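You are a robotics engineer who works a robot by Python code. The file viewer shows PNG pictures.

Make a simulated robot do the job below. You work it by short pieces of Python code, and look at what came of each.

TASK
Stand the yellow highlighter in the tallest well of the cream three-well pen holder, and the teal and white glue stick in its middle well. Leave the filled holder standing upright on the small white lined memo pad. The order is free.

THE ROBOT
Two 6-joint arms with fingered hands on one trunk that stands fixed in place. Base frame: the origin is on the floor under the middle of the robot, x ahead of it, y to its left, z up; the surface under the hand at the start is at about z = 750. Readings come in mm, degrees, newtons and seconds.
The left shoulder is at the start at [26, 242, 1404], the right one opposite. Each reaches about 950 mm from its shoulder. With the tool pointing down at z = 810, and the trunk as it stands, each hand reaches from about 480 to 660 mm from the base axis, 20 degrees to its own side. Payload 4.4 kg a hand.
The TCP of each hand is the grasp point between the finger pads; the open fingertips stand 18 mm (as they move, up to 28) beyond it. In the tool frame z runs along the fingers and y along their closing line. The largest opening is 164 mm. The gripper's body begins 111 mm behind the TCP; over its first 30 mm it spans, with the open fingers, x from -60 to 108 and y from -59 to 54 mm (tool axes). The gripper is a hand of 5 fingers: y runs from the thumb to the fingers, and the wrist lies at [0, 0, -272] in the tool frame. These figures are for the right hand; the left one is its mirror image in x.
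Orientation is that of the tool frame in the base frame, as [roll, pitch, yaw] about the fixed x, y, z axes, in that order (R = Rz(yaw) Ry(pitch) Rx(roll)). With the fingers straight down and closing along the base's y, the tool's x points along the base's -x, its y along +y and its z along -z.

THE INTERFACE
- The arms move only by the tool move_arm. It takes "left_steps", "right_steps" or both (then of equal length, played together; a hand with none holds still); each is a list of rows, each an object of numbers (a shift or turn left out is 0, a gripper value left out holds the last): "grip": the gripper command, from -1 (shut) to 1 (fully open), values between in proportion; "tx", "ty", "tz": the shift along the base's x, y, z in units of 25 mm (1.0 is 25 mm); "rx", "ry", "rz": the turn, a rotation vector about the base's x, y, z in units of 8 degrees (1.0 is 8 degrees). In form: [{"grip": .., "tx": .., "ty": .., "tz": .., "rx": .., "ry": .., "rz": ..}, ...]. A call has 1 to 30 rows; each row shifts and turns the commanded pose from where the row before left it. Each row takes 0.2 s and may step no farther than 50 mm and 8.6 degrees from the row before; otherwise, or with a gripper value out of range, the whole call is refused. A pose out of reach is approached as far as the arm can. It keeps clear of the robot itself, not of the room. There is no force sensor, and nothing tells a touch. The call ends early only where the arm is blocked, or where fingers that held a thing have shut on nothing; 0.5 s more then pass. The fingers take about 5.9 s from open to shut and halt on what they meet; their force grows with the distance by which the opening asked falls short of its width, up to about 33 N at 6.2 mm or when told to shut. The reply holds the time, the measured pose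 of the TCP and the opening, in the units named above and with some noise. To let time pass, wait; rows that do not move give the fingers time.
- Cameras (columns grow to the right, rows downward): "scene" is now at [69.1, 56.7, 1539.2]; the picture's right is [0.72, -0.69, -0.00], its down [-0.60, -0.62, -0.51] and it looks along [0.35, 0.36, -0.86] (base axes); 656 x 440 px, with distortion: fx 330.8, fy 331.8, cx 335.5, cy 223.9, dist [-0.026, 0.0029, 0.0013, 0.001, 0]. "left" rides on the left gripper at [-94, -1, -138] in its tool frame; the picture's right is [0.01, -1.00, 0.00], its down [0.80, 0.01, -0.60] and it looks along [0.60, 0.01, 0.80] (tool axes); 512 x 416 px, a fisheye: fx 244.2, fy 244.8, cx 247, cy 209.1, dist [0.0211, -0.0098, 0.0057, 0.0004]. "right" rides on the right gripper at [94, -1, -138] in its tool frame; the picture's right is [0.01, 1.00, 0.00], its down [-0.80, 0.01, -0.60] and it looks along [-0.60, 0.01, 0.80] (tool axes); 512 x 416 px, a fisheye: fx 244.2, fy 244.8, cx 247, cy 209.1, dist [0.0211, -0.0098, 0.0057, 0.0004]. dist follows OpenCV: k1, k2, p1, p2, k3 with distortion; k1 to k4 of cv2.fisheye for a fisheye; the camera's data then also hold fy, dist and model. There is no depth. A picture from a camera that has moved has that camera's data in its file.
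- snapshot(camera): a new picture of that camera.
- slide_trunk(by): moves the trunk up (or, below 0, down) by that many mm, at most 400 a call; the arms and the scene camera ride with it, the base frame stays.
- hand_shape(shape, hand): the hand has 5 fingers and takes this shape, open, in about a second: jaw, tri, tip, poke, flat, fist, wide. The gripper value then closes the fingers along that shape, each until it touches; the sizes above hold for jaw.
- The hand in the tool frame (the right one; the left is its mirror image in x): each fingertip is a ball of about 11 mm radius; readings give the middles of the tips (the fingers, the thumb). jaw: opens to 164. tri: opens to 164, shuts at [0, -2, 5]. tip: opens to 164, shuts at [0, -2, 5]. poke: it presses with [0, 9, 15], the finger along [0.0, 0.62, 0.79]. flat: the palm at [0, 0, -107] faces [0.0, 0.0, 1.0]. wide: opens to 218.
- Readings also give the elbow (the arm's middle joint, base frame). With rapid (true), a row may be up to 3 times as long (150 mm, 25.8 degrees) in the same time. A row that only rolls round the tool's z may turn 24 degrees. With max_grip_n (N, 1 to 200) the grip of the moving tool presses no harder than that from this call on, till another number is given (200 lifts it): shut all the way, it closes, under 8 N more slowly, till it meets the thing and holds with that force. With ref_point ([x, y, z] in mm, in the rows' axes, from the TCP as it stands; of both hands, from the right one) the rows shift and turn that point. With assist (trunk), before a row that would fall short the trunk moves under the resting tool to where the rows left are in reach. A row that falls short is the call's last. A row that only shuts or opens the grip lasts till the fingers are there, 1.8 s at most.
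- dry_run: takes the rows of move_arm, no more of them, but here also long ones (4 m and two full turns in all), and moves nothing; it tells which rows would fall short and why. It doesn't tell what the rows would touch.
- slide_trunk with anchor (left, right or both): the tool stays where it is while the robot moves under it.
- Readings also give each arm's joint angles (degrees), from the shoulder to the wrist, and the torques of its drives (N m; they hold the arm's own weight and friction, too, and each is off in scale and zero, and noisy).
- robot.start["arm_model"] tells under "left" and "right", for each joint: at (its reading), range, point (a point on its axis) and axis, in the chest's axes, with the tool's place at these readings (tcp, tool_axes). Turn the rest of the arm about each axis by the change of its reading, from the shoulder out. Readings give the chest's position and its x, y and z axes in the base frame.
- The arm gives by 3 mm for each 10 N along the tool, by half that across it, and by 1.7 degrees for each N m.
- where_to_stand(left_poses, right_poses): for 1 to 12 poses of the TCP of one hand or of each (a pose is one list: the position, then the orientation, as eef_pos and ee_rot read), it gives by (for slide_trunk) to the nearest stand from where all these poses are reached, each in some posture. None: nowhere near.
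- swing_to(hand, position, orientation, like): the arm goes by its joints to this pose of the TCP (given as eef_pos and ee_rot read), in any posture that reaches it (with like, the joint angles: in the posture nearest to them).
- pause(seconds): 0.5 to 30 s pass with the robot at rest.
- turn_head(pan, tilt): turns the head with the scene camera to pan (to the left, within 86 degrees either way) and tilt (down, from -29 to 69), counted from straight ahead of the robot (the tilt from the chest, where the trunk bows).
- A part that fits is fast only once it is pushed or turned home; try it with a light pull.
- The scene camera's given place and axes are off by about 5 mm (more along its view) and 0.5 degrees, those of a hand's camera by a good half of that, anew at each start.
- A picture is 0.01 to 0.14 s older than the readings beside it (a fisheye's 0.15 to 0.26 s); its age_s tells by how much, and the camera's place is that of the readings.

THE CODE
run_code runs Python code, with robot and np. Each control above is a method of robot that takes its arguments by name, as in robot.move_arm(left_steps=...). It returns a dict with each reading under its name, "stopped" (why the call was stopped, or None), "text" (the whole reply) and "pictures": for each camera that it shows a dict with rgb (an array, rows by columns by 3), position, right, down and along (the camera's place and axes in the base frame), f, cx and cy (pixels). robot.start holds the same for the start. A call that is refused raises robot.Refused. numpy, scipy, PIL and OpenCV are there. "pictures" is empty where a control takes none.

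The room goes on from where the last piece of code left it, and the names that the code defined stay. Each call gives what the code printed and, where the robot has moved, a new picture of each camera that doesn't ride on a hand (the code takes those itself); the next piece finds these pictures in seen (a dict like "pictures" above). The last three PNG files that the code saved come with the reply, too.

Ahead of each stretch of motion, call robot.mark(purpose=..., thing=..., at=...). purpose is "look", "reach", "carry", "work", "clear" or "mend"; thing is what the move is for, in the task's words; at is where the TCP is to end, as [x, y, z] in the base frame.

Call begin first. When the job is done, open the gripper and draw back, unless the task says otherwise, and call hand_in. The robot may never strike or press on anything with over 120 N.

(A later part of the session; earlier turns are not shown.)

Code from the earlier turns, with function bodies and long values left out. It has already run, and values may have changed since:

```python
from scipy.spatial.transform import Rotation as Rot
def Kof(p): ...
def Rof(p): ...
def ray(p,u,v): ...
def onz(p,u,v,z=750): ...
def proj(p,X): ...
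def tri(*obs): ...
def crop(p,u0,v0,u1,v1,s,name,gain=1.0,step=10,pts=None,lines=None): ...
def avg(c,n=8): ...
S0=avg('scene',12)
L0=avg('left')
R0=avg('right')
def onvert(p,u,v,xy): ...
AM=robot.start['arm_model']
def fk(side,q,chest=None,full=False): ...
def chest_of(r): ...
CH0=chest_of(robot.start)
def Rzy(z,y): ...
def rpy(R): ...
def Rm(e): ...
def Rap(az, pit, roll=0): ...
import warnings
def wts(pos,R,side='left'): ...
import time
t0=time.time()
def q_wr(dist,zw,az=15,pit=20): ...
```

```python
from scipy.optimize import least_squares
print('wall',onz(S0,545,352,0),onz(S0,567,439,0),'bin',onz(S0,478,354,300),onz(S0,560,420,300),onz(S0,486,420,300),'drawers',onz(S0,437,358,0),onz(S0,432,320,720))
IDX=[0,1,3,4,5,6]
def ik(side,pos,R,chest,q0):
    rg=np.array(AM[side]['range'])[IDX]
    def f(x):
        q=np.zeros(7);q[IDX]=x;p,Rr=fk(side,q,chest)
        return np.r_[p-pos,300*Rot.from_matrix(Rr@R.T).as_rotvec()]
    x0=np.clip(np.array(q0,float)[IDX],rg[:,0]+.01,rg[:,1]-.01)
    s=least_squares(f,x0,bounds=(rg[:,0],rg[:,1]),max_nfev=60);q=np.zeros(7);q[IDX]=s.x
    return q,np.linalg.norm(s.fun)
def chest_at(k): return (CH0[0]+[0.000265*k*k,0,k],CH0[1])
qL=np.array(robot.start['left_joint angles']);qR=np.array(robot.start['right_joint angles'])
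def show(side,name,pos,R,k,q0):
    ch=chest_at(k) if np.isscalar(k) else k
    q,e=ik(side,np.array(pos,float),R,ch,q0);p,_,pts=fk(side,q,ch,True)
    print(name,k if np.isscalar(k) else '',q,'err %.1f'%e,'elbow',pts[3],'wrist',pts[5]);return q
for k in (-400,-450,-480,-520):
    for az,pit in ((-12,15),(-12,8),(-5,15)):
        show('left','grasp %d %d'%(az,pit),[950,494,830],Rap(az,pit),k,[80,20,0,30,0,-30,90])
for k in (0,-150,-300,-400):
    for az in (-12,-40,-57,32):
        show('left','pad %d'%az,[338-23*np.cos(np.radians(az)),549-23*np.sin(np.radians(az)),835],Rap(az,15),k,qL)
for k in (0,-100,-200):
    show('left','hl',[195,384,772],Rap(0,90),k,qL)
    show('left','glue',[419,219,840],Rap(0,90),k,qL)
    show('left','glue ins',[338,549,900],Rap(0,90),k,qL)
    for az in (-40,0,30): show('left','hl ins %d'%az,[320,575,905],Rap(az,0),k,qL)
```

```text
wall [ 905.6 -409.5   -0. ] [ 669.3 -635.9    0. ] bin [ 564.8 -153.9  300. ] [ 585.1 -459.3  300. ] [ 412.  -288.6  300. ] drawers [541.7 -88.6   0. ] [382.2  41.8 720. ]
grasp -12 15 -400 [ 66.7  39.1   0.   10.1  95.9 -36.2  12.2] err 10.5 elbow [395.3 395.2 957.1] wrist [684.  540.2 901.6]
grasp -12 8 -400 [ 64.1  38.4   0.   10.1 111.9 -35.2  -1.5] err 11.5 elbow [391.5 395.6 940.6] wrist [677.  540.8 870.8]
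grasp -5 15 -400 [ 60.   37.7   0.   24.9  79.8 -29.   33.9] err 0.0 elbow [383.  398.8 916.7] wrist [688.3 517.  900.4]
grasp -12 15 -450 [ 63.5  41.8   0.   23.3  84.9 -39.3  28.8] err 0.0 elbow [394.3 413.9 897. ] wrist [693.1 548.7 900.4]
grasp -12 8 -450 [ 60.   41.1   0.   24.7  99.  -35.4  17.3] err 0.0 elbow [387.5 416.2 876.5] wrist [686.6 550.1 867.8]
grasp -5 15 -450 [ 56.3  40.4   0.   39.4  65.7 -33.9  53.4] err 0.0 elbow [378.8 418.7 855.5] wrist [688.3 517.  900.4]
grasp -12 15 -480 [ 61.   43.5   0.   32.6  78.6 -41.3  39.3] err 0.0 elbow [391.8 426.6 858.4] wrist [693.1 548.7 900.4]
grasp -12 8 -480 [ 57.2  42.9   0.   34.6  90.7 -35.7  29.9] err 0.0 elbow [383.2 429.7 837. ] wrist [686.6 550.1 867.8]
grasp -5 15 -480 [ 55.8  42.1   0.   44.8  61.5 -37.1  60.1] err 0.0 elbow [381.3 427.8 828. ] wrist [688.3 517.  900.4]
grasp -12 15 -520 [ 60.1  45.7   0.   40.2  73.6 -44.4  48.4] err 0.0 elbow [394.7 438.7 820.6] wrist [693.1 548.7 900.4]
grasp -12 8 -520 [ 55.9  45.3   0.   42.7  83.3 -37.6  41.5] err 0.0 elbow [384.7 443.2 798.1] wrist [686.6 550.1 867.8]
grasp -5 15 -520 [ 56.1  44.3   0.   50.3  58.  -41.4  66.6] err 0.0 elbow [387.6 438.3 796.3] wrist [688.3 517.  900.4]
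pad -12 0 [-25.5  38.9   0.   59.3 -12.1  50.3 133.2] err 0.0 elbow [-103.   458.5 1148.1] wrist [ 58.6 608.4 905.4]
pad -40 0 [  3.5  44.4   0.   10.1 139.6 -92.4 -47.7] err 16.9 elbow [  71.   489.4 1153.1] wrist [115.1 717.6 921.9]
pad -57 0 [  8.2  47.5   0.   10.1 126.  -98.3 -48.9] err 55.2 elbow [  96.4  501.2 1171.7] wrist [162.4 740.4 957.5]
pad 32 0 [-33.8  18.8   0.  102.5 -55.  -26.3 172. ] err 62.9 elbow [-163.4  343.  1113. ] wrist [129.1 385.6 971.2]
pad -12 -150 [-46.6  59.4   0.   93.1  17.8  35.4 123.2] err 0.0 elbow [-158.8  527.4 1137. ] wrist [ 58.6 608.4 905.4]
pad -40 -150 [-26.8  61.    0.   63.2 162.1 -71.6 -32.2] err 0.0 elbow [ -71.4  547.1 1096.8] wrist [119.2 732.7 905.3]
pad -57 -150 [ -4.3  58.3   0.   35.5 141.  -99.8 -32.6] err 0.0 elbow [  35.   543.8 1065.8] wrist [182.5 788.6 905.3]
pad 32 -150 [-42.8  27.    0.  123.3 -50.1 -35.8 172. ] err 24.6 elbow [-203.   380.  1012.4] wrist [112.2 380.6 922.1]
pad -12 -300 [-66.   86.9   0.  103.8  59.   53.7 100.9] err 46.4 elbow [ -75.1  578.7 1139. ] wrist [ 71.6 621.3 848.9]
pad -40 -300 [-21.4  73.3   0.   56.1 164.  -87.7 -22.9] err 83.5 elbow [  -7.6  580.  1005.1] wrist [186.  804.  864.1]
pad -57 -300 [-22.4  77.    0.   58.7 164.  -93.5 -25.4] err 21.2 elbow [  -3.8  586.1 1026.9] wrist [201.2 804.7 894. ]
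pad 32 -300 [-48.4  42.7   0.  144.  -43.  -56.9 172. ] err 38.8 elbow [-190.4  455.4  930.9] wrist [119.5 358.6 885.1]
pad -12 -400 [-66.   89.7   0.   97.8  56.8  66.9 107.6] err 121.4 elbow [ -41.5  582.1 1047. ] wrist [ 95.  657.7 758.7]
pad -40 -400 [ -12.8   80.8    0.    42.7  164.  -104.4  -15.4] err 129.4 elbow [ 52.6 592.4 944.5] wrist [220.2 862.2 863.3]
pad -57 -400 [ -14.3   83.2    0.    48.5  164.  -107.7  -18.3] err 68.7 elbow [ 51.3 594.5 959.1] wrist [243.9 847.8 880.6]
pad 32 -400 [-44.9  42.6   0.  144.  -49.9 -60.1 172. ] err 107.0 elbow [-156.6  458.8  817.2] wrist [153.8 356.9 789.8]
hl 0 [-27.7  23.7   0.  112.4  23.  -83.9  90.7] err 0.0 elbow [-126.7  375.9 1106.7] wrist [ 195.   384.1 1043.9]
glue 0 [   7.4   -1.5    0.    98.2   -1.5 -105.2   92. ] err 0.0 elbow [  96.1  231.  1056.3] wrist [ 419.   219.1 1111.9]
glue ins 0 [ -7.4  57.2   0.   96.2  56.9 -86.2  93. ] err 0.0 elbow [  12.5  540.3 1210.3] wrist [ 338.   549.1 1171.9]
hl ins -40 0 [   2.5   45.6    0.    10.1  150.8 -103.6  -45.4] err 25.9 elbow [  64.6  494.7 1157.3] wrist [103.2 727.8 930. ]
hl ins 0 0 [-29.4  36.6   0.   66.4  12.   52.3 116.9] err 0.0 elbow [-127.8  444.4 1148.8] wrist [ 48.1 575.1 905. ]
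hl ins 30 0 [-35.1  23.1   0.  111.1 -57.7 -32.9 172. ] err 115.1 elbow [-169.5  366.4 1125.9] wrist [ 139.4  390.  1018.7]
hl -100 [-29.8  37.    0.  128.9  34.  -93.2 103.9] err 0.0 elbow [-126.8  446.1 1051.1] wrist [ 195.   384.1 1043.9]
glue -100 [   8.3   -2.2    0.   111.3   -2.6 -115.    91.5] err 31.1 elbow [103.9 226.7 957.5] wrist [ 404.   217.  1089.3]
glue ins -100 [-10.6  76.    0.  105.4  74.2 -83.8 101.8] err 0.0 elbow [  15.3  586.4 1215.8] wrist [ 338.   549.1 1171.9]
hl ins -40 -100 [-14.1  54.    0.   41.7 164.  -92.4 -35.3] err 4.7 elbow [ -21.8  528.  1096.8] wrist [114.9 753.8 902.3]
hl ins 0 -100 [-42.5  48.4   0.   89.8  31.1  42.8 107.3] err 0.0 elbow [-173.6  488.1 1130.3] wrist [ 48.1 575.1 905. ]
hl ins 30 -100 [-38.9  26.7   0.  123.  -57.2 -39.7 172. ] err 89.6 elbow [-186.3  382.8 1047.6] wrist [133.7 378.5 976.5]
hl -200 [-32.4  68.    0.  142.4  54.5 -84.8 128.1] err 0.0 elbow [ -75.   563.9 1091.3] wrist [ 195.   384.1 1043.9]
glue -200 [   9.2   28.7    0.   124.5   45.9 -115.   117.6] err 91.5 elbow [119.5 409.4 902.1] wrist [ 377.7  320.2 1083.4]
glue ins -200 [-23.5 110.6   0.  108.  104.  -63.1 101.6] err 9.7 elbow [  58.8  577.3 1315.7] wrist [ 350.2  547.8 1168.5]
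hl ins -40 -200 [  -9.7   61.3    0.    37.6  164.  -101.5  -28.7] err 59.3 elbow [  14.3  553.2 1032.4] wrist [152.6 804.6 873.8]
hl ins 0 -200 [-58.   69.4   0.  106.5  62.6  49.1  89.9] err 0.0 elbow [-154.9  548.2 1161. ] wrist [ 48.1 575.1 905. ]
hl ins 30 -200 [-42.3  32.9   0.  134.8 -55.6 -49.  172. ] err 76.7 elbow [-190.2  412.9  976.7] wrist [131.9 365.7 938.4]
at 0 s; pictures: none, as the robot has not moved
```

```python
def rd():
    return robot.snapshot(camera='scene')
def pose(side,n=4):
    rs=[rd() for i in range(n)]
    if side+'_eef_pos' not in rs[0]: rs=[LAST]
    return np.mean([r[side+'_eef_pos'] for r in rs],0),Rot.from_matrix([Rm(r[side+'_ee_rot']) for r in rs]).mean().as_matrix()
LAST=robot.start
print(rd().keys())
def lerp(a,b,t):
    return (a[0]+(b[0]-a[0])*t,Rot.from_rotvec(Rot.from_matrix(b[1]@a[1].T).as_rotvec()*t).as_matrix()@a[1])
def dense(wps,blend=40):
    wps=[(np.array(p,float),R) for p,R in wps];out=[wps[0]];cur=wps[0]
    bl=blend if hasattr(blend,'__len__') else [blend]*len(wps)
    for i in range(1,len(wps)):
        if i<len(wps)-1:
            l0=np.linalg.norm(wps[i][0]-wps[i-1][0])+1e-6;l1=np.linalg.norm(wps[i+1][0]-wps[i][0])+1e-6
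            a=lerp(wps[i],wps[i-1],min(.5,bl[i-1]/l0));b=lerp(wps[i],wps[i+1],min(.5,bl[i-1]/l1))
            out+=[lerp(cur,a,t) for t in np.linspace(0,1,21)[1:]]
            out+=[lerp(lerp(a,wps[i],t),lerp(wps[i],b,t),t) for t in np.linspace(0,1,21)[1:]];cur=b
        else: out+=[lerp(cur,wps[i],t) for t in np.linspace(0,1,21)[1:]]
    return out
def ang(A,B): return np.degrees(np.linalg.norm(Rot.from_matrix(A@B.T).as_rotvec()))
def sample(D,v=40,w=7,n=None,ramp=3):
    c=np.r_[0,np.cumsum([max(np.linalg.norm(b[0]-a[0])/v,ang(a[1],b[1])/w)+1e-9 for a,b in zip(D,D[1:])])]
    prof=lambda n:np.minimum(1,np.minimum(np.arange(1,n+1),np.arange(n,0,-1))/ramp)
    if n is None:
        n=1
        while prof(n).sum()<c[-1]: n+=1
    s=np.cumsum(prof(n));s=s/s[-1]*c[-1];out=[D[0]]
    for x in s:
        i=min(np.searchsorted(c,x,side='right')-1,len(D)-2);out.append(lerp(D[i],D[i+1],min(1,(x-c[i])/(c[i+1]-c[i]))))
    return out
def G(w): return float(np.clip(w/82-1,-1,1))
def torows(S,grip=None):
    rows=[]
    for i,(a,b) in enumerate(zip(S,S[1:])):
        t=(b[0]-a[0])/25;r=np.degrees(Rot.from_matrix(b[1]@a[1].T).as_rotvec())/8
        row=dict(zip(['tx','ty','tz','rx','ry','rz'],[float(x) for x in np.r_[t,r]]))
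        if grip is not None: row['grip']=G(grip(i) if callable(grip) else grip)
        rows.append(row)
    return rows
def rep(r,sides=('left',)):
    global LAST;LAST=r
    print('stopped',r['stopped'],'t',r['clock'],'chest',r['chest position'],r['chest axes'][0],r['trunk travel left (down, up)'])
    for s in sides:
        print(s,*[(k,r[s+'_'+k]) for k in ['eef_pos','ee_rot','grip_width','fingertips','joint angles','joint torques','elbow']],sep='\n  ')
    if r['stopped']: print(r['text'])
    return r
def trace(side,S,k,q,every=3):
    for i,(p,R) in enumerate(S):
        if i%every==0 or i==len(S)-1: q=show(side,'%2d %s'%(i,p),p,R,k,q)
        else: q,_=ik(side,p,R,chest_at(k) if np.isscalar(k) else k,q)
    return q
A1=(np.array([725,542,975.]),Rap(-12,35));B1=(np.array([500,-360,1020.]),Rap(0,62))
SL=sample(dense([pose('left'),A1]),n=14);SR=sample(dense([pose('right'),B1]),n=14)
q=trace('left',SL,0,qL);q2=trace('right',SR,0,qR)
for k in (-100,-200,-300,-400,-460): q=show('left','anch',*A1,k,q)
show('right','ride',B1[0]+[0,0,-460],B1[1],-460,q2)
Gp=(np.array([950,494,828.]),Rap(-10,17))
q=trace('left',sample(dense([A1,([865,510,856],Gp[1]),Gp])),-460,q)
A2=(np.array([590,540,950.]),Rap(-35,17))
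q=trace('left',sample(dense([Gp,([940,496,900],Gp[1]),A2])),-460,q)
for k in (-400,-300,-200,-130): q=show('left','anch',*A2,k,q)
q=trace('left',sample(dense([A2,([325,568,880],Rap(-52,17)),([325,568,835],Rap(-52,17))])),-130,q)
print(robot.dry_run(left_steps=torows(SL,110),right_steps=torows(SR))['text'])
```

```text
dict_keys(['stopped', 'text', 'taken', 'pictures'])
 0 [ 450.2  538.2 1040.6] 0 [  16.6   58.8    0.    89.7   59.6 -105.7   94.8] err 0.0 elbow [ 131.   539.  1239.8] wrist [ 450.7  539.2 1312.5]
 3 [ 496.   538.8 1029.7] 0 [ 16.6  57.5   0.   87.5  58.4 -95.3  91.1] err 0.0 elbow [ 132.2  534.7 1233. ] wrist [ 453.3  544.9 1298.2]
 6 [ 564.7  539.8 1013.3] 0 [ 16.9  54.2   0.   82.2  57.4 -78.9  83.9] err 0.0 elbow [ 137.2  522.9 1217.2] wrist [ 460.1  555.8 1263.8]
 9 [633.4 540.7 996.9] 0 [ 18.9  49.4   0.   72.6  59.3 -61.6  72.4] err 0.0 elbow [ 152.7  503.  1198.9] wrist [ 473.4  568.8 1215. ]
12 [702.1 541.7 980.5] 0 [ 24.9  43.7   0.   55.2  71.  -45.   49.7] err 0.0 elbow [ 189.8  473.7 1189.5] wrist [ 496.7  583.4 1153.7]
14 [725. 542. 975.] 0 [ 28.7  41.7   0.   45.9  80.  -40.7  36.4] err 0.0 elbow [ 211.6  460.9 1193.3] wrist [ 507.1  588.4 1131. ]
 0 [ 667.7   45.8 1061. ] 0 [ 84.6  -8.2   0.   10.1  13.1 -86.8 -64.5] err 7.8 elbow [ 362.3  -91.5 1376.9] wrist [ 658.6   41.9 1333.8]
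 3 [ 639.8  -21.8 1054.2] 0 [ 86.6  -4.7   0.    2.   13.  -83.7 -69. ] err 43.4 elbow [ 370.7 -106.8 1393.6] wrist [ 672.5   -1.  1321.2]
 6 [ 597.8 -123.3 1043.9] 0 [ 82.8   2.    0.    2.   12.1 -84.4 -76.1] err 116.6 elbow [ 383.8 -152.  1381.6] wrist [ 694.6  -87.6 1299.6]
 9 [ 555.9 -224.7 1033.7] 0 [ 78.1  12.1   0.    2.   15.7 -83.2 -87.7] err 179.5 elbow [ 391.9 -219.5 1368.7] wrist [ 706.7 -216.9 1276.9]
12 [ 514.  -326.2 1023.4] 0 [  70.9   27.1    0.     2.    29.1  -80.8 -108.5] err 224.3 elbow [ 379.6 -320.9 1353.4] wrist [ 677.8 -410.9 1251.3]
14 [ 500. -360. 1020.] 0 [  67.3   33.2    0.     2.    37.   -80.  -118.3] err 232.8 elbow [ 365.3 -361.7 1345.8] wrist [ 647.8 -488.9 1238.8]
anch -100 [ 26.4  48.9   0.   62.6  72.6 -47.6  55.7] err 0.0 elbow [ 193.2  495.3 1115.9] wrist [ 507.1  588.4 1131. ]
anch -200 [ 27.8  57.    0.   72.2  72.4 -54.5  67.4] err 0.0 elbow [ 194.2  525.  1056.5] wrist [ 507.1  588.4 1131. ]
anch -300 [ 31.9  65.1   0.   77.2  75.5 -61.4  74.8] err 0.0 elbow [ 206.4  547.1 1007.2] wrist [ 507.1  588.4 1131. ]
anch -400 [ 39.2  71.9   0.   78.1  79.2 -69.5  79. ] err 0.0 elbow [228.8 558.  960.4] wrist [ 507.1  588.4 1131. ]
anch -460 [ 45.7  74.5   0.   76.8  80.2 -75.5  80.2] err 0.0 elbow [249.3 558.  930.7] wrist [ 507.1  588.4 1131. ]
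ride -460 [  63.8   36.7    0.     2.    42.3  -84.4 -124.5] err 269.3 elbow [ 408.  -386.6  874.8] wrist [ 676.1 -536.2  759.8]
 0 [725. 542. 975.] -460 [ 45.7  74.5   0.   76.8  80.2 -75.5  80.2] err 0.0 elbow [249.3 558.  930.7] wrist [ 507.1  588.4 1131. ]
 3 [784.3 528.4 924.6] -460 [ 41.9  66.    0.   75.7  74.2 -62.3  78. ] err 0.0 elbow [268.6 540.3 880.6] wrist [ 547.4  575.1 1049.6]
 6 [876.8 507.9 854.1] -460 [ 44.7  50.6   0.   61.7  69.2 -45.2  64.5] err 0.0 elbow [320.6 482.2 826.6] wrist [621.4 553.3 935.8]
 9 [950. 494. 828.] -460 [ 61.2  42.1   0.   31.2  74.7 -39.7  41.6] err 0.0 elbow [390.5 419.3 875.3] wrist [693.9 539.2 907.5]
 0 [950. 494. 828.] -460 [ 61.2  42.1   0.   31.2  74.7 -39.7  41.6] err 0.0 elbow [390.5 419.3 875.3] wrist [693.9 539.2 907.5]
 3 [925.4 497.8 897.1] -460 [ 59.3  46.8   0.   44.   69.2 -47.   54.5] err 0.0 elbow [374.3 445.2 879.9] wrist [670.2 547.9 976.5]
 6 [814.5 511.8 917.9] -460 [ 41.2  61.8   0.   68.1  88.  -52.2  59.1] err 0.0 elbow [278.8 528.5 860. ] wrist [568.6 596.4 997.4]
 9 [702.3 525.9 934. ] -460 [ 19.9  83.1   0.   79.6 124.5 -46.6  46.3] err 0.0 elbow [161.4 587.6 919.9] wrist [ 470.6  643.9 1013.5]
12 [602.5 538.4 948.2] -460 [  1.5 100.2   0.   75.  164.  -55.3  19.3] err 26.3 elbow [ 108.6  590.4 1006.5] wrist [ 416.1  700.7 1033.9]
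13 [590. 540. 950.] -460 [  2.  100.    0.   73.  164.  -58.9  18.8] err 32.6 elbow [ 109.2  590.5 1005.8] wrist [ 412.7  710.3 1037.4]
anch -400 [ -2.5  95.4   0.   77.2 164.  -52.5  13.4] err 20.1 elbow [  89.1  595.  1035.4] wrist [ 399.2  701.3 1031.8]
anch -300 [ -3.4  83.    0.   79.4 154.7 -47.3   9.8] err 0.0 elbow [  64.7  594.  1058.6] wrist [ 377.   689.2 1029.5]
anch -200 [  3.2  67.1   0.   70.7 139.4 -52.3   7.5] err 0.0 elbow [  75.   567.6 1067.4] wrist [ 377.   689.2 1029.5]
anch -130 [  7.3  58.3   0.   60.9 134.  -56.7   0.9] err 0.0 elbow [  91.4  541.7 1093.4] wrist [ 377.   689.2 1029.5]
 0 [590. 540. 950.] -130 [  7.3  58.3   0.   60.9 134.  -56.7   0.9] err 0.0 elbow [  91.4  541.7 1093.4] wrist [ 377.   689.2 1029.5]
 3 [514.8 547.9 930.1] -130 [ -2.   61.6   0.   62.2 143.4 -62.8  -8. ] err 0.0 elbow [  45.5  553.9 1104.2] wrist [ 315.2  714.6 1009.6]
 6 [402.1 559.9 900.4] -130 [-12.7  64.    0.   59.3 151.4 -75.3 -20.5] err 0.0 elbow [  -3.9  560.3 1117.7] wrist [225.  750.3 979.8]
 9 [325. 568. 848.] -130 [-12.1  59.4   0.   46.1 146.6 -89.3 -30.4] err 0.0 elbow [  -5.2  547.  1093.1] wrist [165.  773.  927.5]
10 [325. 568. 835.] -130 [ -9.8  57.8   0.   42.2 144.3 -91.  -31.7] err 0.0 elbow [   5.3  542.  1083.7] wrist [165.  773.  914.5]
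every row is in reach
left fingertips at the last pose, as now bent (base frame): [[771.0, 625.0, 1009.0], [755.0, 629.0, 985.0], [739.0, 632.0, 962.0], [723.0, 636.0, 938.0], [705.0, 445.0, 975.0]]
right fingertips at the last pose, as now bent (base frame): [[459.0, -271.0, 995.0], [485.0, -271.0, 1009.0], [509.0, -271.0, 1023.0], [535.0, -271.0, 1037.0], [496.0, -460.0, 1018.0]]
at 0 s; pictures: scene
```

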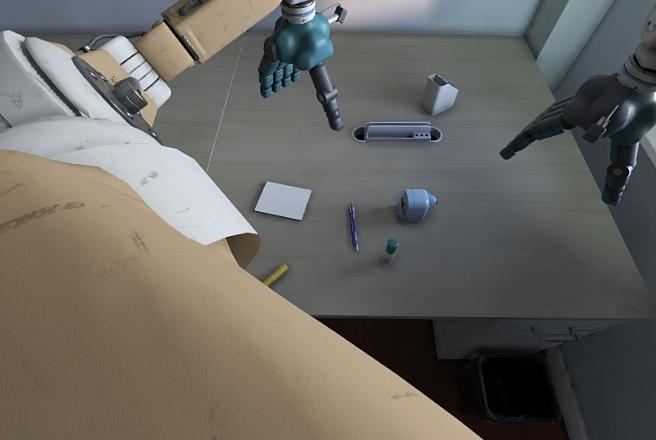

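```python
for s in AM: AM[s]['range'][3][0]=11.0
q2=trace('right',SR,0,qR)
for k in (-200,-460): show('right','ride',B1[0]+[0,0,k],B1[1],k,q2)
_,_,pts=fk('left',qL,CH0,True)
print(proj(S0,pts[3:]))
crop(S0,0,0,360,200,3,'a.png',1.1,20,pts=proj(S0,pts[3:]))
crop(S0,345,112,450,150,11,'b.png',1.2,5)
crop(R0,420,120,480,185,12,'c.png',1.4,5)
```

```text
0 [ 667.7   45.8 1061. ] 0 [ 84.1  -8.2   0.   11.   12.9 -87.3 -64.4] err 7.8 elbow [ 362.2  -92.3 1374.1] wrist [ 658.6   41.9 1333.8]
 3 [ 639.8  -21.8 1054.2] 0 [  58.1   -7.7    0.    57.7    1.5 -107.8  -68.3] err 0.0 elbow [ 326.7 -139.1 1231.7] wrist [ 618.   -21.5 1325.3]
 6 [ 597.8 -123.3 1043.9] 0 [  39.6   -3.7    0.    88.2   -2.1 -114.2  -77.8] err 0.0 elbow [ 267.5 -189.7 1145.7] wrist [ 543.1 -123.  1310.4]
 9 [ 555.9 -224.7 1033.7] 0 [  25.6    7.3    0.   107.1    6.9 -112.8  -80.6] err 0.0 elbow [ 207.4 -272.2 1099.7] wrist [ 469.  -224.6 1291.4]
12 [ 514.  -326.2 1023.4] 0 [  11.5   27.5    0.   117.9   25.8 -100.5  -74.4] err 0.0 elbow [ 123.8 -401.2 1102.3] wrist [ 396.2 -326.2 1268.6]
14 [ 500. -360. 1020.] 0 [  6.1  36.    0.  119.6  32.2 -92.6 -71.5] err 0.0 elbow [  88.4 -448.3 1122. ] wrist [ 372.3 -360.  1260.2]
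ride -200 [  4.5  36.8   0.  121.4  32.7 -92.4 -70.6] err 0.0 elbow [  89.2 -453.2  923.6] wrist [ 372.3 -360.  1060.2]
ride -460 [ -2.5  41.2   0.  128.9  34.9 -90.5 -66.2] err 0.0 elbow [  91.6 -475.6  676.4] wrist [ 372.3 -360.   800.2]
[[119.   89.3]
 [177.8  43.3]
 [294.5 -44.2]
 [298.   -5.2]]
at 0 s; pictures: a.png, b.png, c.png
```

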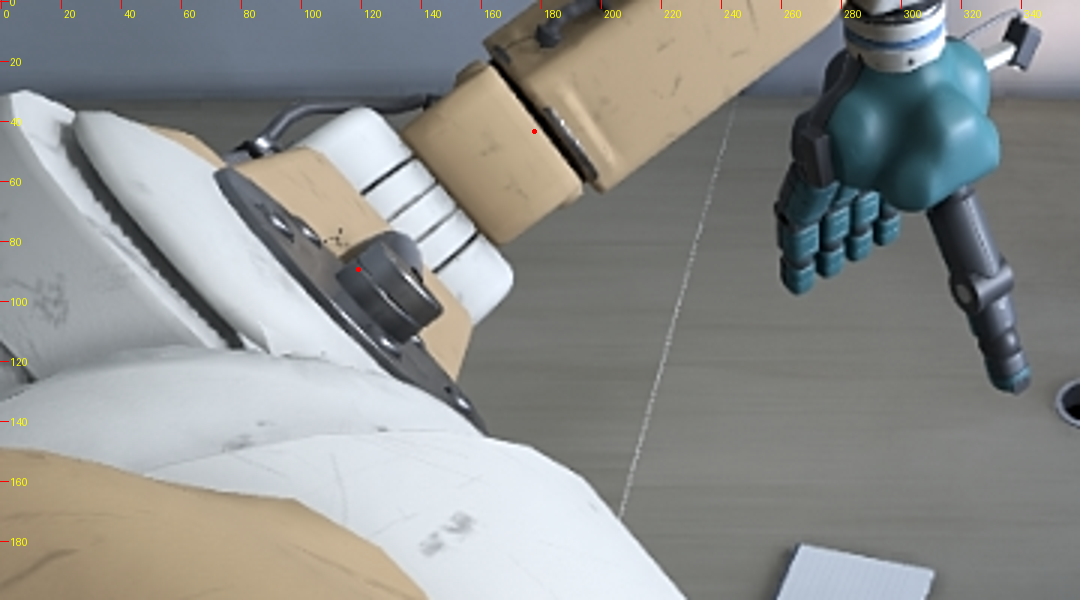

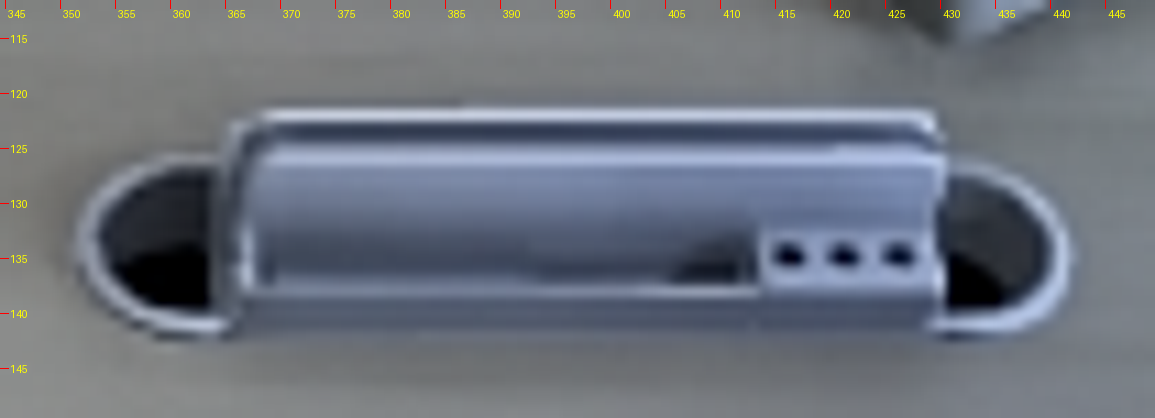

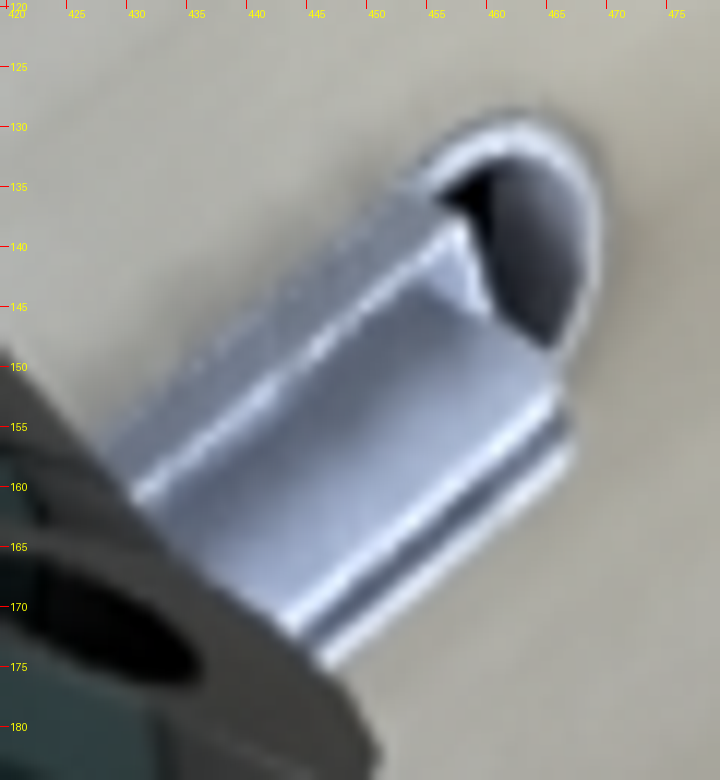

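```python
def pose(side): return np.array(LAST[side+'_eef_pos'],float),Rm(LAST[side+'_ee_rot'])
B1=(np.array([500,-350,1010.]),Rap(0,56))
SL=sample(dense([pose('left'),A1]),n=13);SR=sample(dense([pose('right'),B1]),n=13)
d=robot.dry_run(left_steps=torows(SL,110),right_steps=torows(SR))['text'];print(d[:40])
assert d.startswith('every row')
robot.mark(purpose='reach',thing='cream three-well pen holder',at=[950,494,828])
r=rep(robot.move_arm(left_steps=torows(SL,110),right_steps=torows(SR)),('left','right'))
L1=avg('left');S1=avg('scene')
crop(L1,0,0,512,416,2,'a.png',1.2,50)
```

```text
every row is in reach
left fingertips at
stopped None t 3.8 chest [8.7, 0.6, 1402.4] [1.0, -0.0001, -0.0067] [-655.0, 87.0]
left
  ('eef_pos', [723.7, 539.7, 973.4])
  ('ee_rot', [-180.0, 54.6, 168.3])
  ('grip_width', 110.5)
  ('fingertips', [[-42.4, 65.7, 6.4], [-14.1, 66.1, 7.5], [14.0, 65.7, 6.9], [42.8, 66.2, 6.8], [-0.3, -69.7, 2.8]])
  ('joint angles', [26.5, 42.2, 0.0, 50.1, 78.2, -40.6, 40.1])
  ('joint torques', [26.58, 10.36, 0.32, 10.11, 0.8, 1.17, -0.19])
  ('elbow', [197.3, 466.5, 1188.6])
right
  ('eef_pos', [495.3, -354.1, 1011.4])
  ('ee_rot', [179.7, 34.3, 179.7])
  ('grip_width', 163.9)
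  ('fingertips', [[43.4, 92.7, 6.5], [13.6, 93.7, 7.0], [-14.0, 93.3, 6.4], [-42.9, 92.9, 7.4], [0.2, -95.5, 3.7]])
  ('joint angles', [-0.9, 35.6, 0.0, 124.1, 28.8, -83.5, -71.0])
  ('joint torques', [13.71, 8.09, -0.86, 7.71, 0.03, 1.83, 0.07])
  ('elbow', [44.5, -446.6, 1114.9])
at 4 s; pictures: scene, a.png
```

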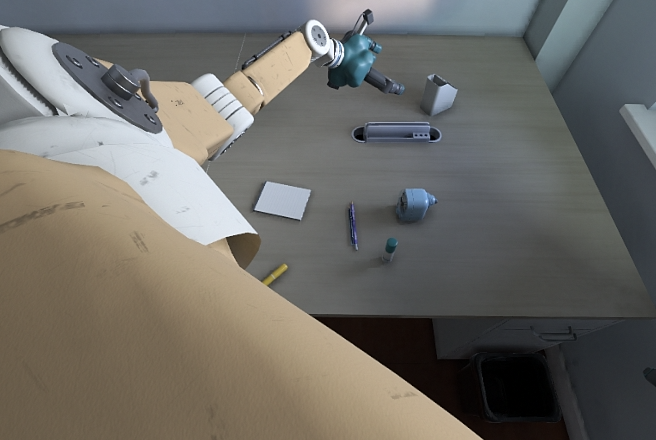

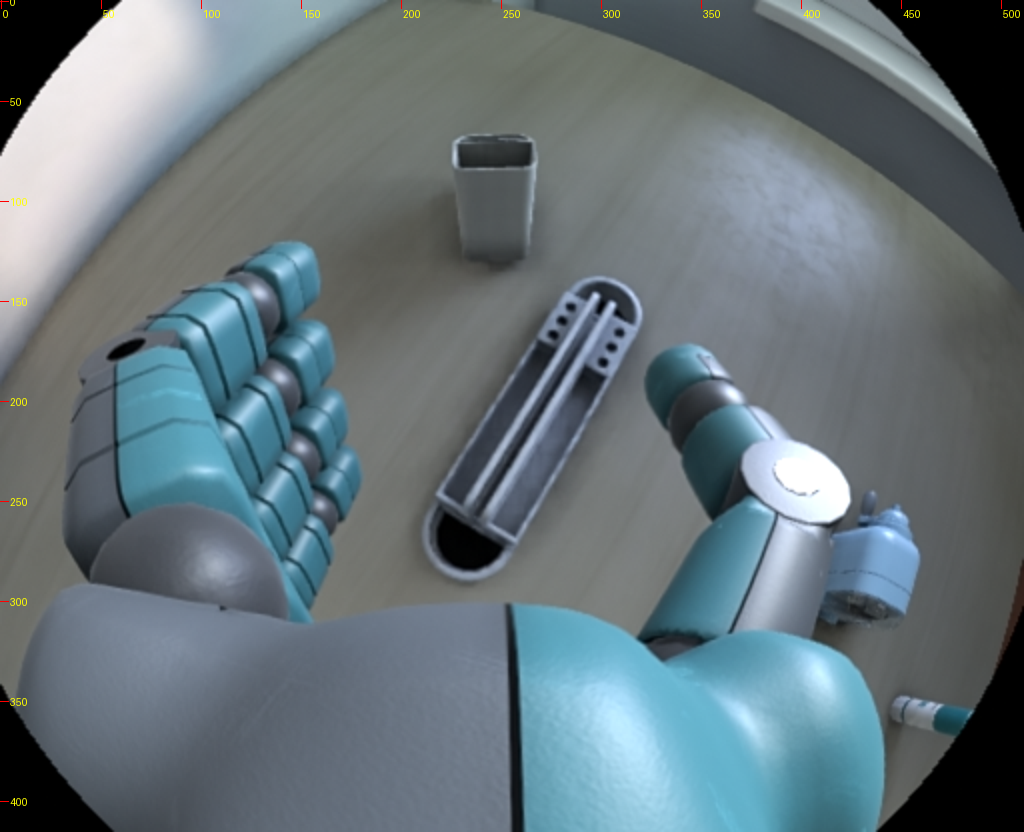

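```python
R1=avg('right')
crop(R1,0,0,512,416,2,'a.png',1.5,50)
crop(L1,210,55,285,140,12,'b.png',1.4,5)
crop(L1,200,130,330,295,6,'c.png',1.3,10)
print(S1['position'],S1['along'],R1['position'],R1['along'])
```

```text
[  66.6   51.5 1539.6] [ 0.4  0.4 -0.9] [ 339.9 -356.  1072.7] [ 0.9  0.  -0.3]
at 4 s; pictures: a.png, b.png, c.png
```

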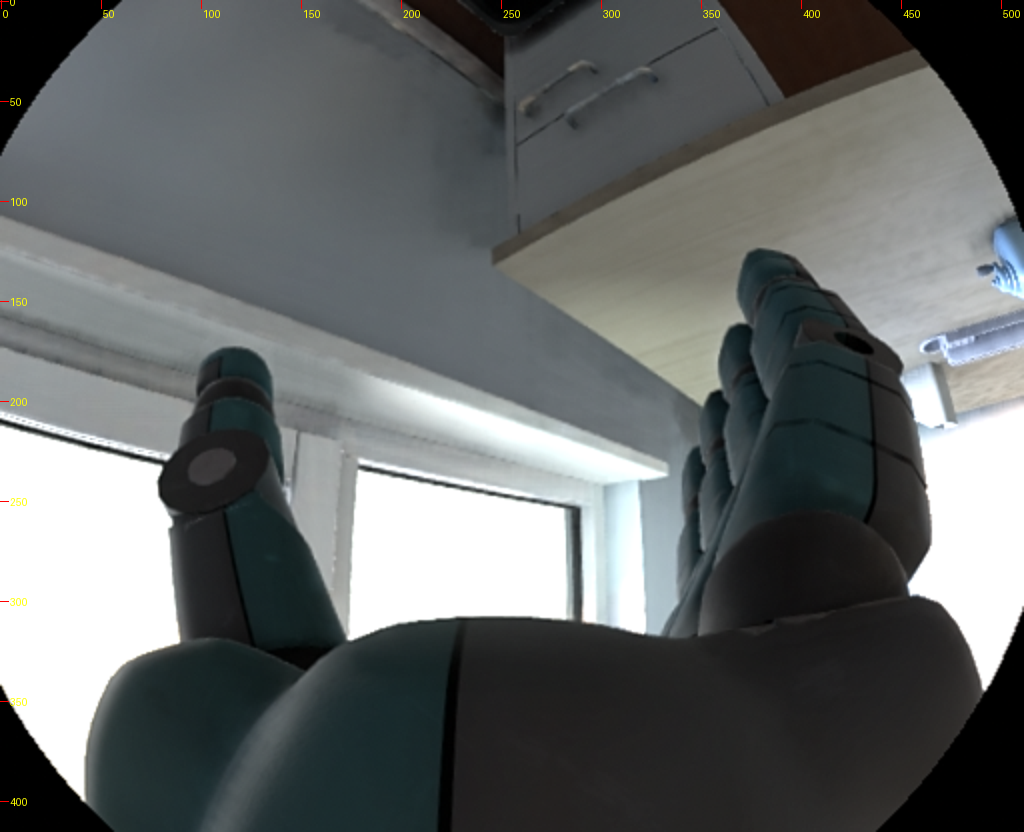

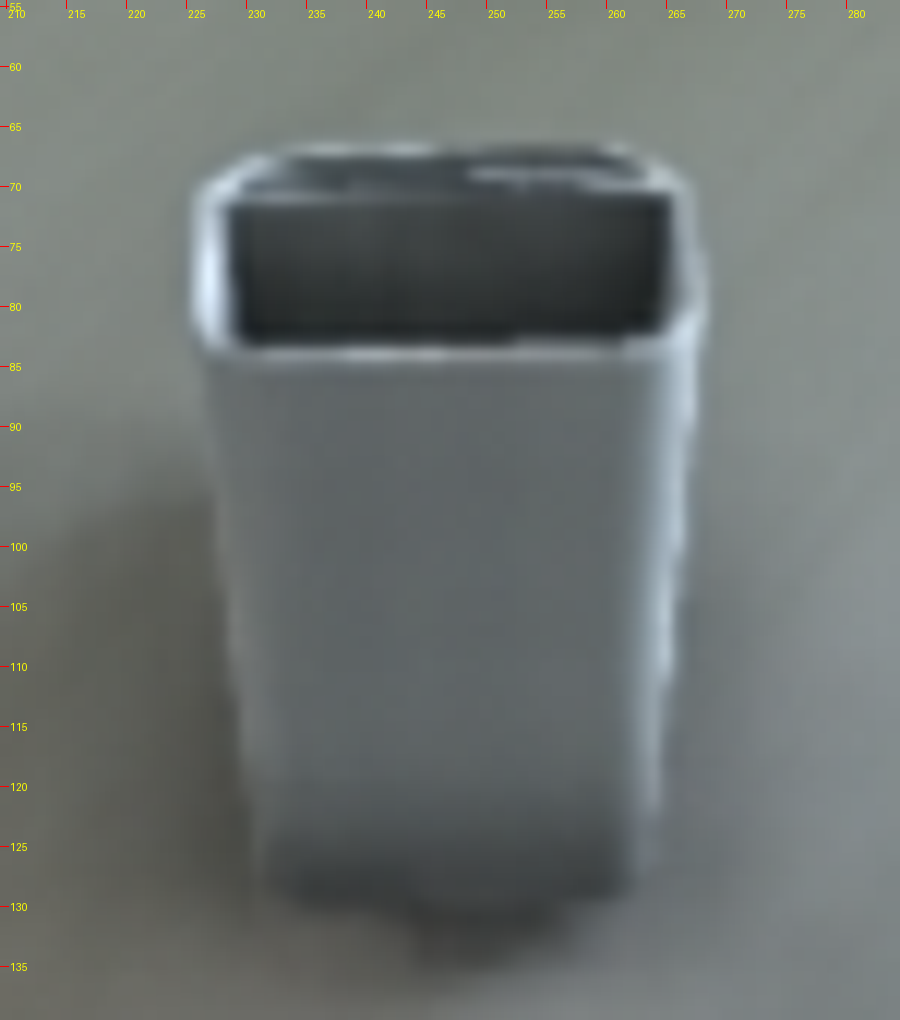

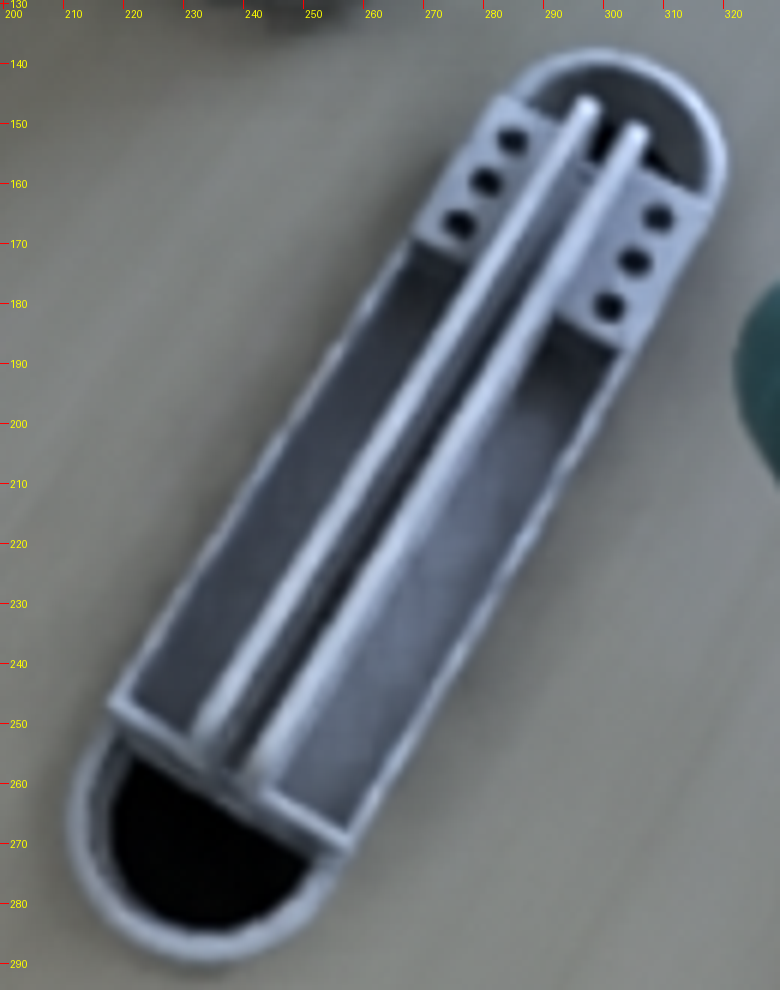

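```python
print('sill',tri((S1,619.5,110),(R1,334,237)))
print('tray ridge',tri((S0,429,125.7),(L1,305.3,151.3)),tri((S0,429,122),(L1,297.3,147)))
print('tray hole',tri((S0,421.3,134.8),(L1,305.2,173)))
print('tray corner',tri((S0,367,137.6),(L1,257,270),(R0,457.5,139)))
print('holder top',tri((S0,427.8,76.5),(L1,226.5,83.7)),tri((S0,439.5,86),(L1,267,83.3)),tri((S0,448,83),(L1,266.5,70)),tri((S0,435,73),(L1,226.5,70.6)))
print('holder bot',onz(L1,230.5,130),onz(L1,263,129.5))
for z in (865,870,875): print(onz(L1,225.7,84.3,z),onz(L1,268,84,z),onz(L1,226,70.7,z),onz(L1,267,70,z))
print('desk corner',onz(R1,246,132),onz(R1,460,35))
z=tri((S1,619.5,110),(R1,334,237))[0][2]
print([onz(R1,u,v,z) for u,v in ((334,237),(170,183),(0,123))])
```

```text
sill (array([1273. ,   19.1,  860.1]), [15.5, 15.5])
tray ridge (array([840.5, 423.2, 796. ]), [6.3, 6.3]) (array([851.5, 433.3, 796.8]), [5.1, 5.1])
tray hole (array([814.5, 426.6, 771.2]), [6.0, 6.0])
tray corner (array([683.9, 540.4, 763.8]), [6.9, 5.1, 2.7])
holder top (array([935.1, 526.4, 873.7]), [5.4, 5.4]) (array([919.7, 469.9, 876.9]), [5.3, 5.3]) (array([952.5, 461.6, 875.1]), [4.7, 4.7]) (array([964.6, 521.1, 874.6]), [5.1, 5.1])
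holder bot [946.8 526.4 750. ] [934.4 466.  750. ]
[951.2 525.6 865. ] [937.7 462.7 865. ] [983.9 519.7 865. ] [971.1 455.3 865. ]
[945.8 526.1 870. ] [932.5 464.4 870. ] [978.  520.3 870. ] [965.3 457.2 870. ]
[940.5 526.6 875. ] [927.4 466.1 875. ] [972.  520.9 875. ] [959.6 459.  875. ]
desk corner [ 770.3 -354.4  750. ] [453.5 -27.8 750. ]
[array([1328.7,   29.1,  860.1]), array([ 794.7, -514.5,  860.1]), array([ 531.5, -760.5,  860.1])]
at 4 s; pictures: none, as the robot has not moved
```

```python
r=rep(robot.slide_trunk(by=-400,anchor='left'),('left','right'))
print(r['chest axes'])
```

```text
stopped None t 10.3 chest [46.7, 1.8, 1002.9] [0.9869, -0.0002, -0.1615] [-255.0, 487.0]
left
  ('eef_pos', [723.2, 540.6, 975.3])
  ('ee_rot', [-180.0, 54.6, 168.3])
  ('grip_width', 110.5)
  ('fingertips', [[-42.4, 65.7, 6.4], [-14.1, 66.1, 7.5], [14.0, 65.7, 6.9], [42.8, 66.2, 6.8], [-0.3, -69.7, 2.8]])
  ('joint angles', [44.1, 78.1, 0.0, 79.7, 83.4, -66.5, 81.1])
  ('joint torques', [23.82, 11.99, 0.26, 3.28, 0.34, 1.76, -0.25])
  ('elbow', [213.5, 567.0, 975.2])
right
  ('eef_pos', [493.2, -355.7, 611.2])
  ('ee_rot', [179.6, 34.4, 179.8])
  ('grip_width', 163.9)
  ('fingertips', [[43.4, 92.7, 6.5], [13.6, 93.7, 7.0], [-14.0, 93.3, 6.4], [-42.9, 92.9, 7.4], [0.2, -95.5, 3.7]])
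  ('joint angles', [-0.2, 44.8, 0.0, 131.0, 31.5, -78.9, -61.8])
  ('joint torques', [11.7, 8.87, -1.65, 7.22, -0.12, 1.73, 0.15])
  ('elbow', [50.1, -492.2, 749.1])
[[0.9869, -0.0002, -0.1615], [0.0, 1.0, -0.0012], [0.1615, 0.0012, 0.9869]]
at 10 s; pictures: scene
```

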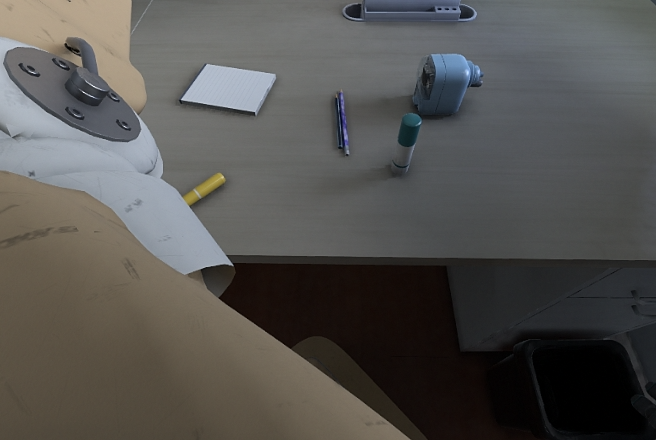

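```python
S2=avg('scene',12);CH4=chest_of(LAST)
def chest_at(k):
    p=np.radians(0.4+8.9*(k/400)**2*0.5+8.9*(-k/400)*0.5)
    return (np.array([9+37.7*(k/400)**2,1.5,1402.5+k]),Rot.from_euler('y',p).as_matrix())
crop(S2,170,55,290,125,10,'a.png',1.3,10)
crop(S2,375,105,440,185,12,'b.png',1.6,5)
crop(S2,175,160,240,215,14,'c.png',1.3,5)
hn=np.array([937.5,495.7]);hd=np.array([np.cos(np.radians(-11.7)),np.sin(np.radians(-11.7))])
for dep in (25,35):
  for az,pit in ((-11,17),(-8,17),(-5,17)):
    Gp=(np.r_[hn+dep*hd,825],Rap(az,pit))
    S=sample(dense([pose('left'),(Gp[0]-80*Gp[1][:,2],Gp[1]),Gp]))
    print(dep,az,pit,robot.dry_run(left_steps=torows(S))['text'].split('left fingertips')[0])
```

```text
25 -11 17 left hand would fall short: row 9, 10 (row 9: the arm is stretched; short by 10.0 mm and 0.0 degrees; the last pose is in reach with the trunk moved by -50.0 mm; with assist the robot looks for a place from which the rows are in reach)

25 -8 17 left hand would fall short: row 10 (row 10: the arm is stretched; short by 11.0 mm and 0.0 degrees; the last pose is in reach with the trunk moved by -50.0 mm; with assist the robot looks for a place from which the rows are in reach)

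25 -5 17 every row is in reach

35 -11 17 left hand would fall short: row 9, 10 (row 9: the arm is stretched; short by 20.0 mm and 0.0 degrees; the last pose is in reach with the trunk moved by -100.0 mm; with assist the robot looks for a place from which the rows are in reach)

35 -8 17 left hand would fall short: row 9, 10 (row 9: the arm is stretched; short by 9.0 mm and 0.0 degrees; the last pose is in reach with the trunk moved by -50.0 mm; with assist the robot looks for a place from which the rows are in reach)

35 -5 17 left hand would fall short: row 10 (row 10: the arm is stretched; short by 12.0 mm and 0.0 degrees; the last pose is in reach with the trunk moved by -50.0 mm; with assist the robot looks for a place from which the rows are in reach)
at 10 s; pictures: scene, a.png, b.png, c.png
```

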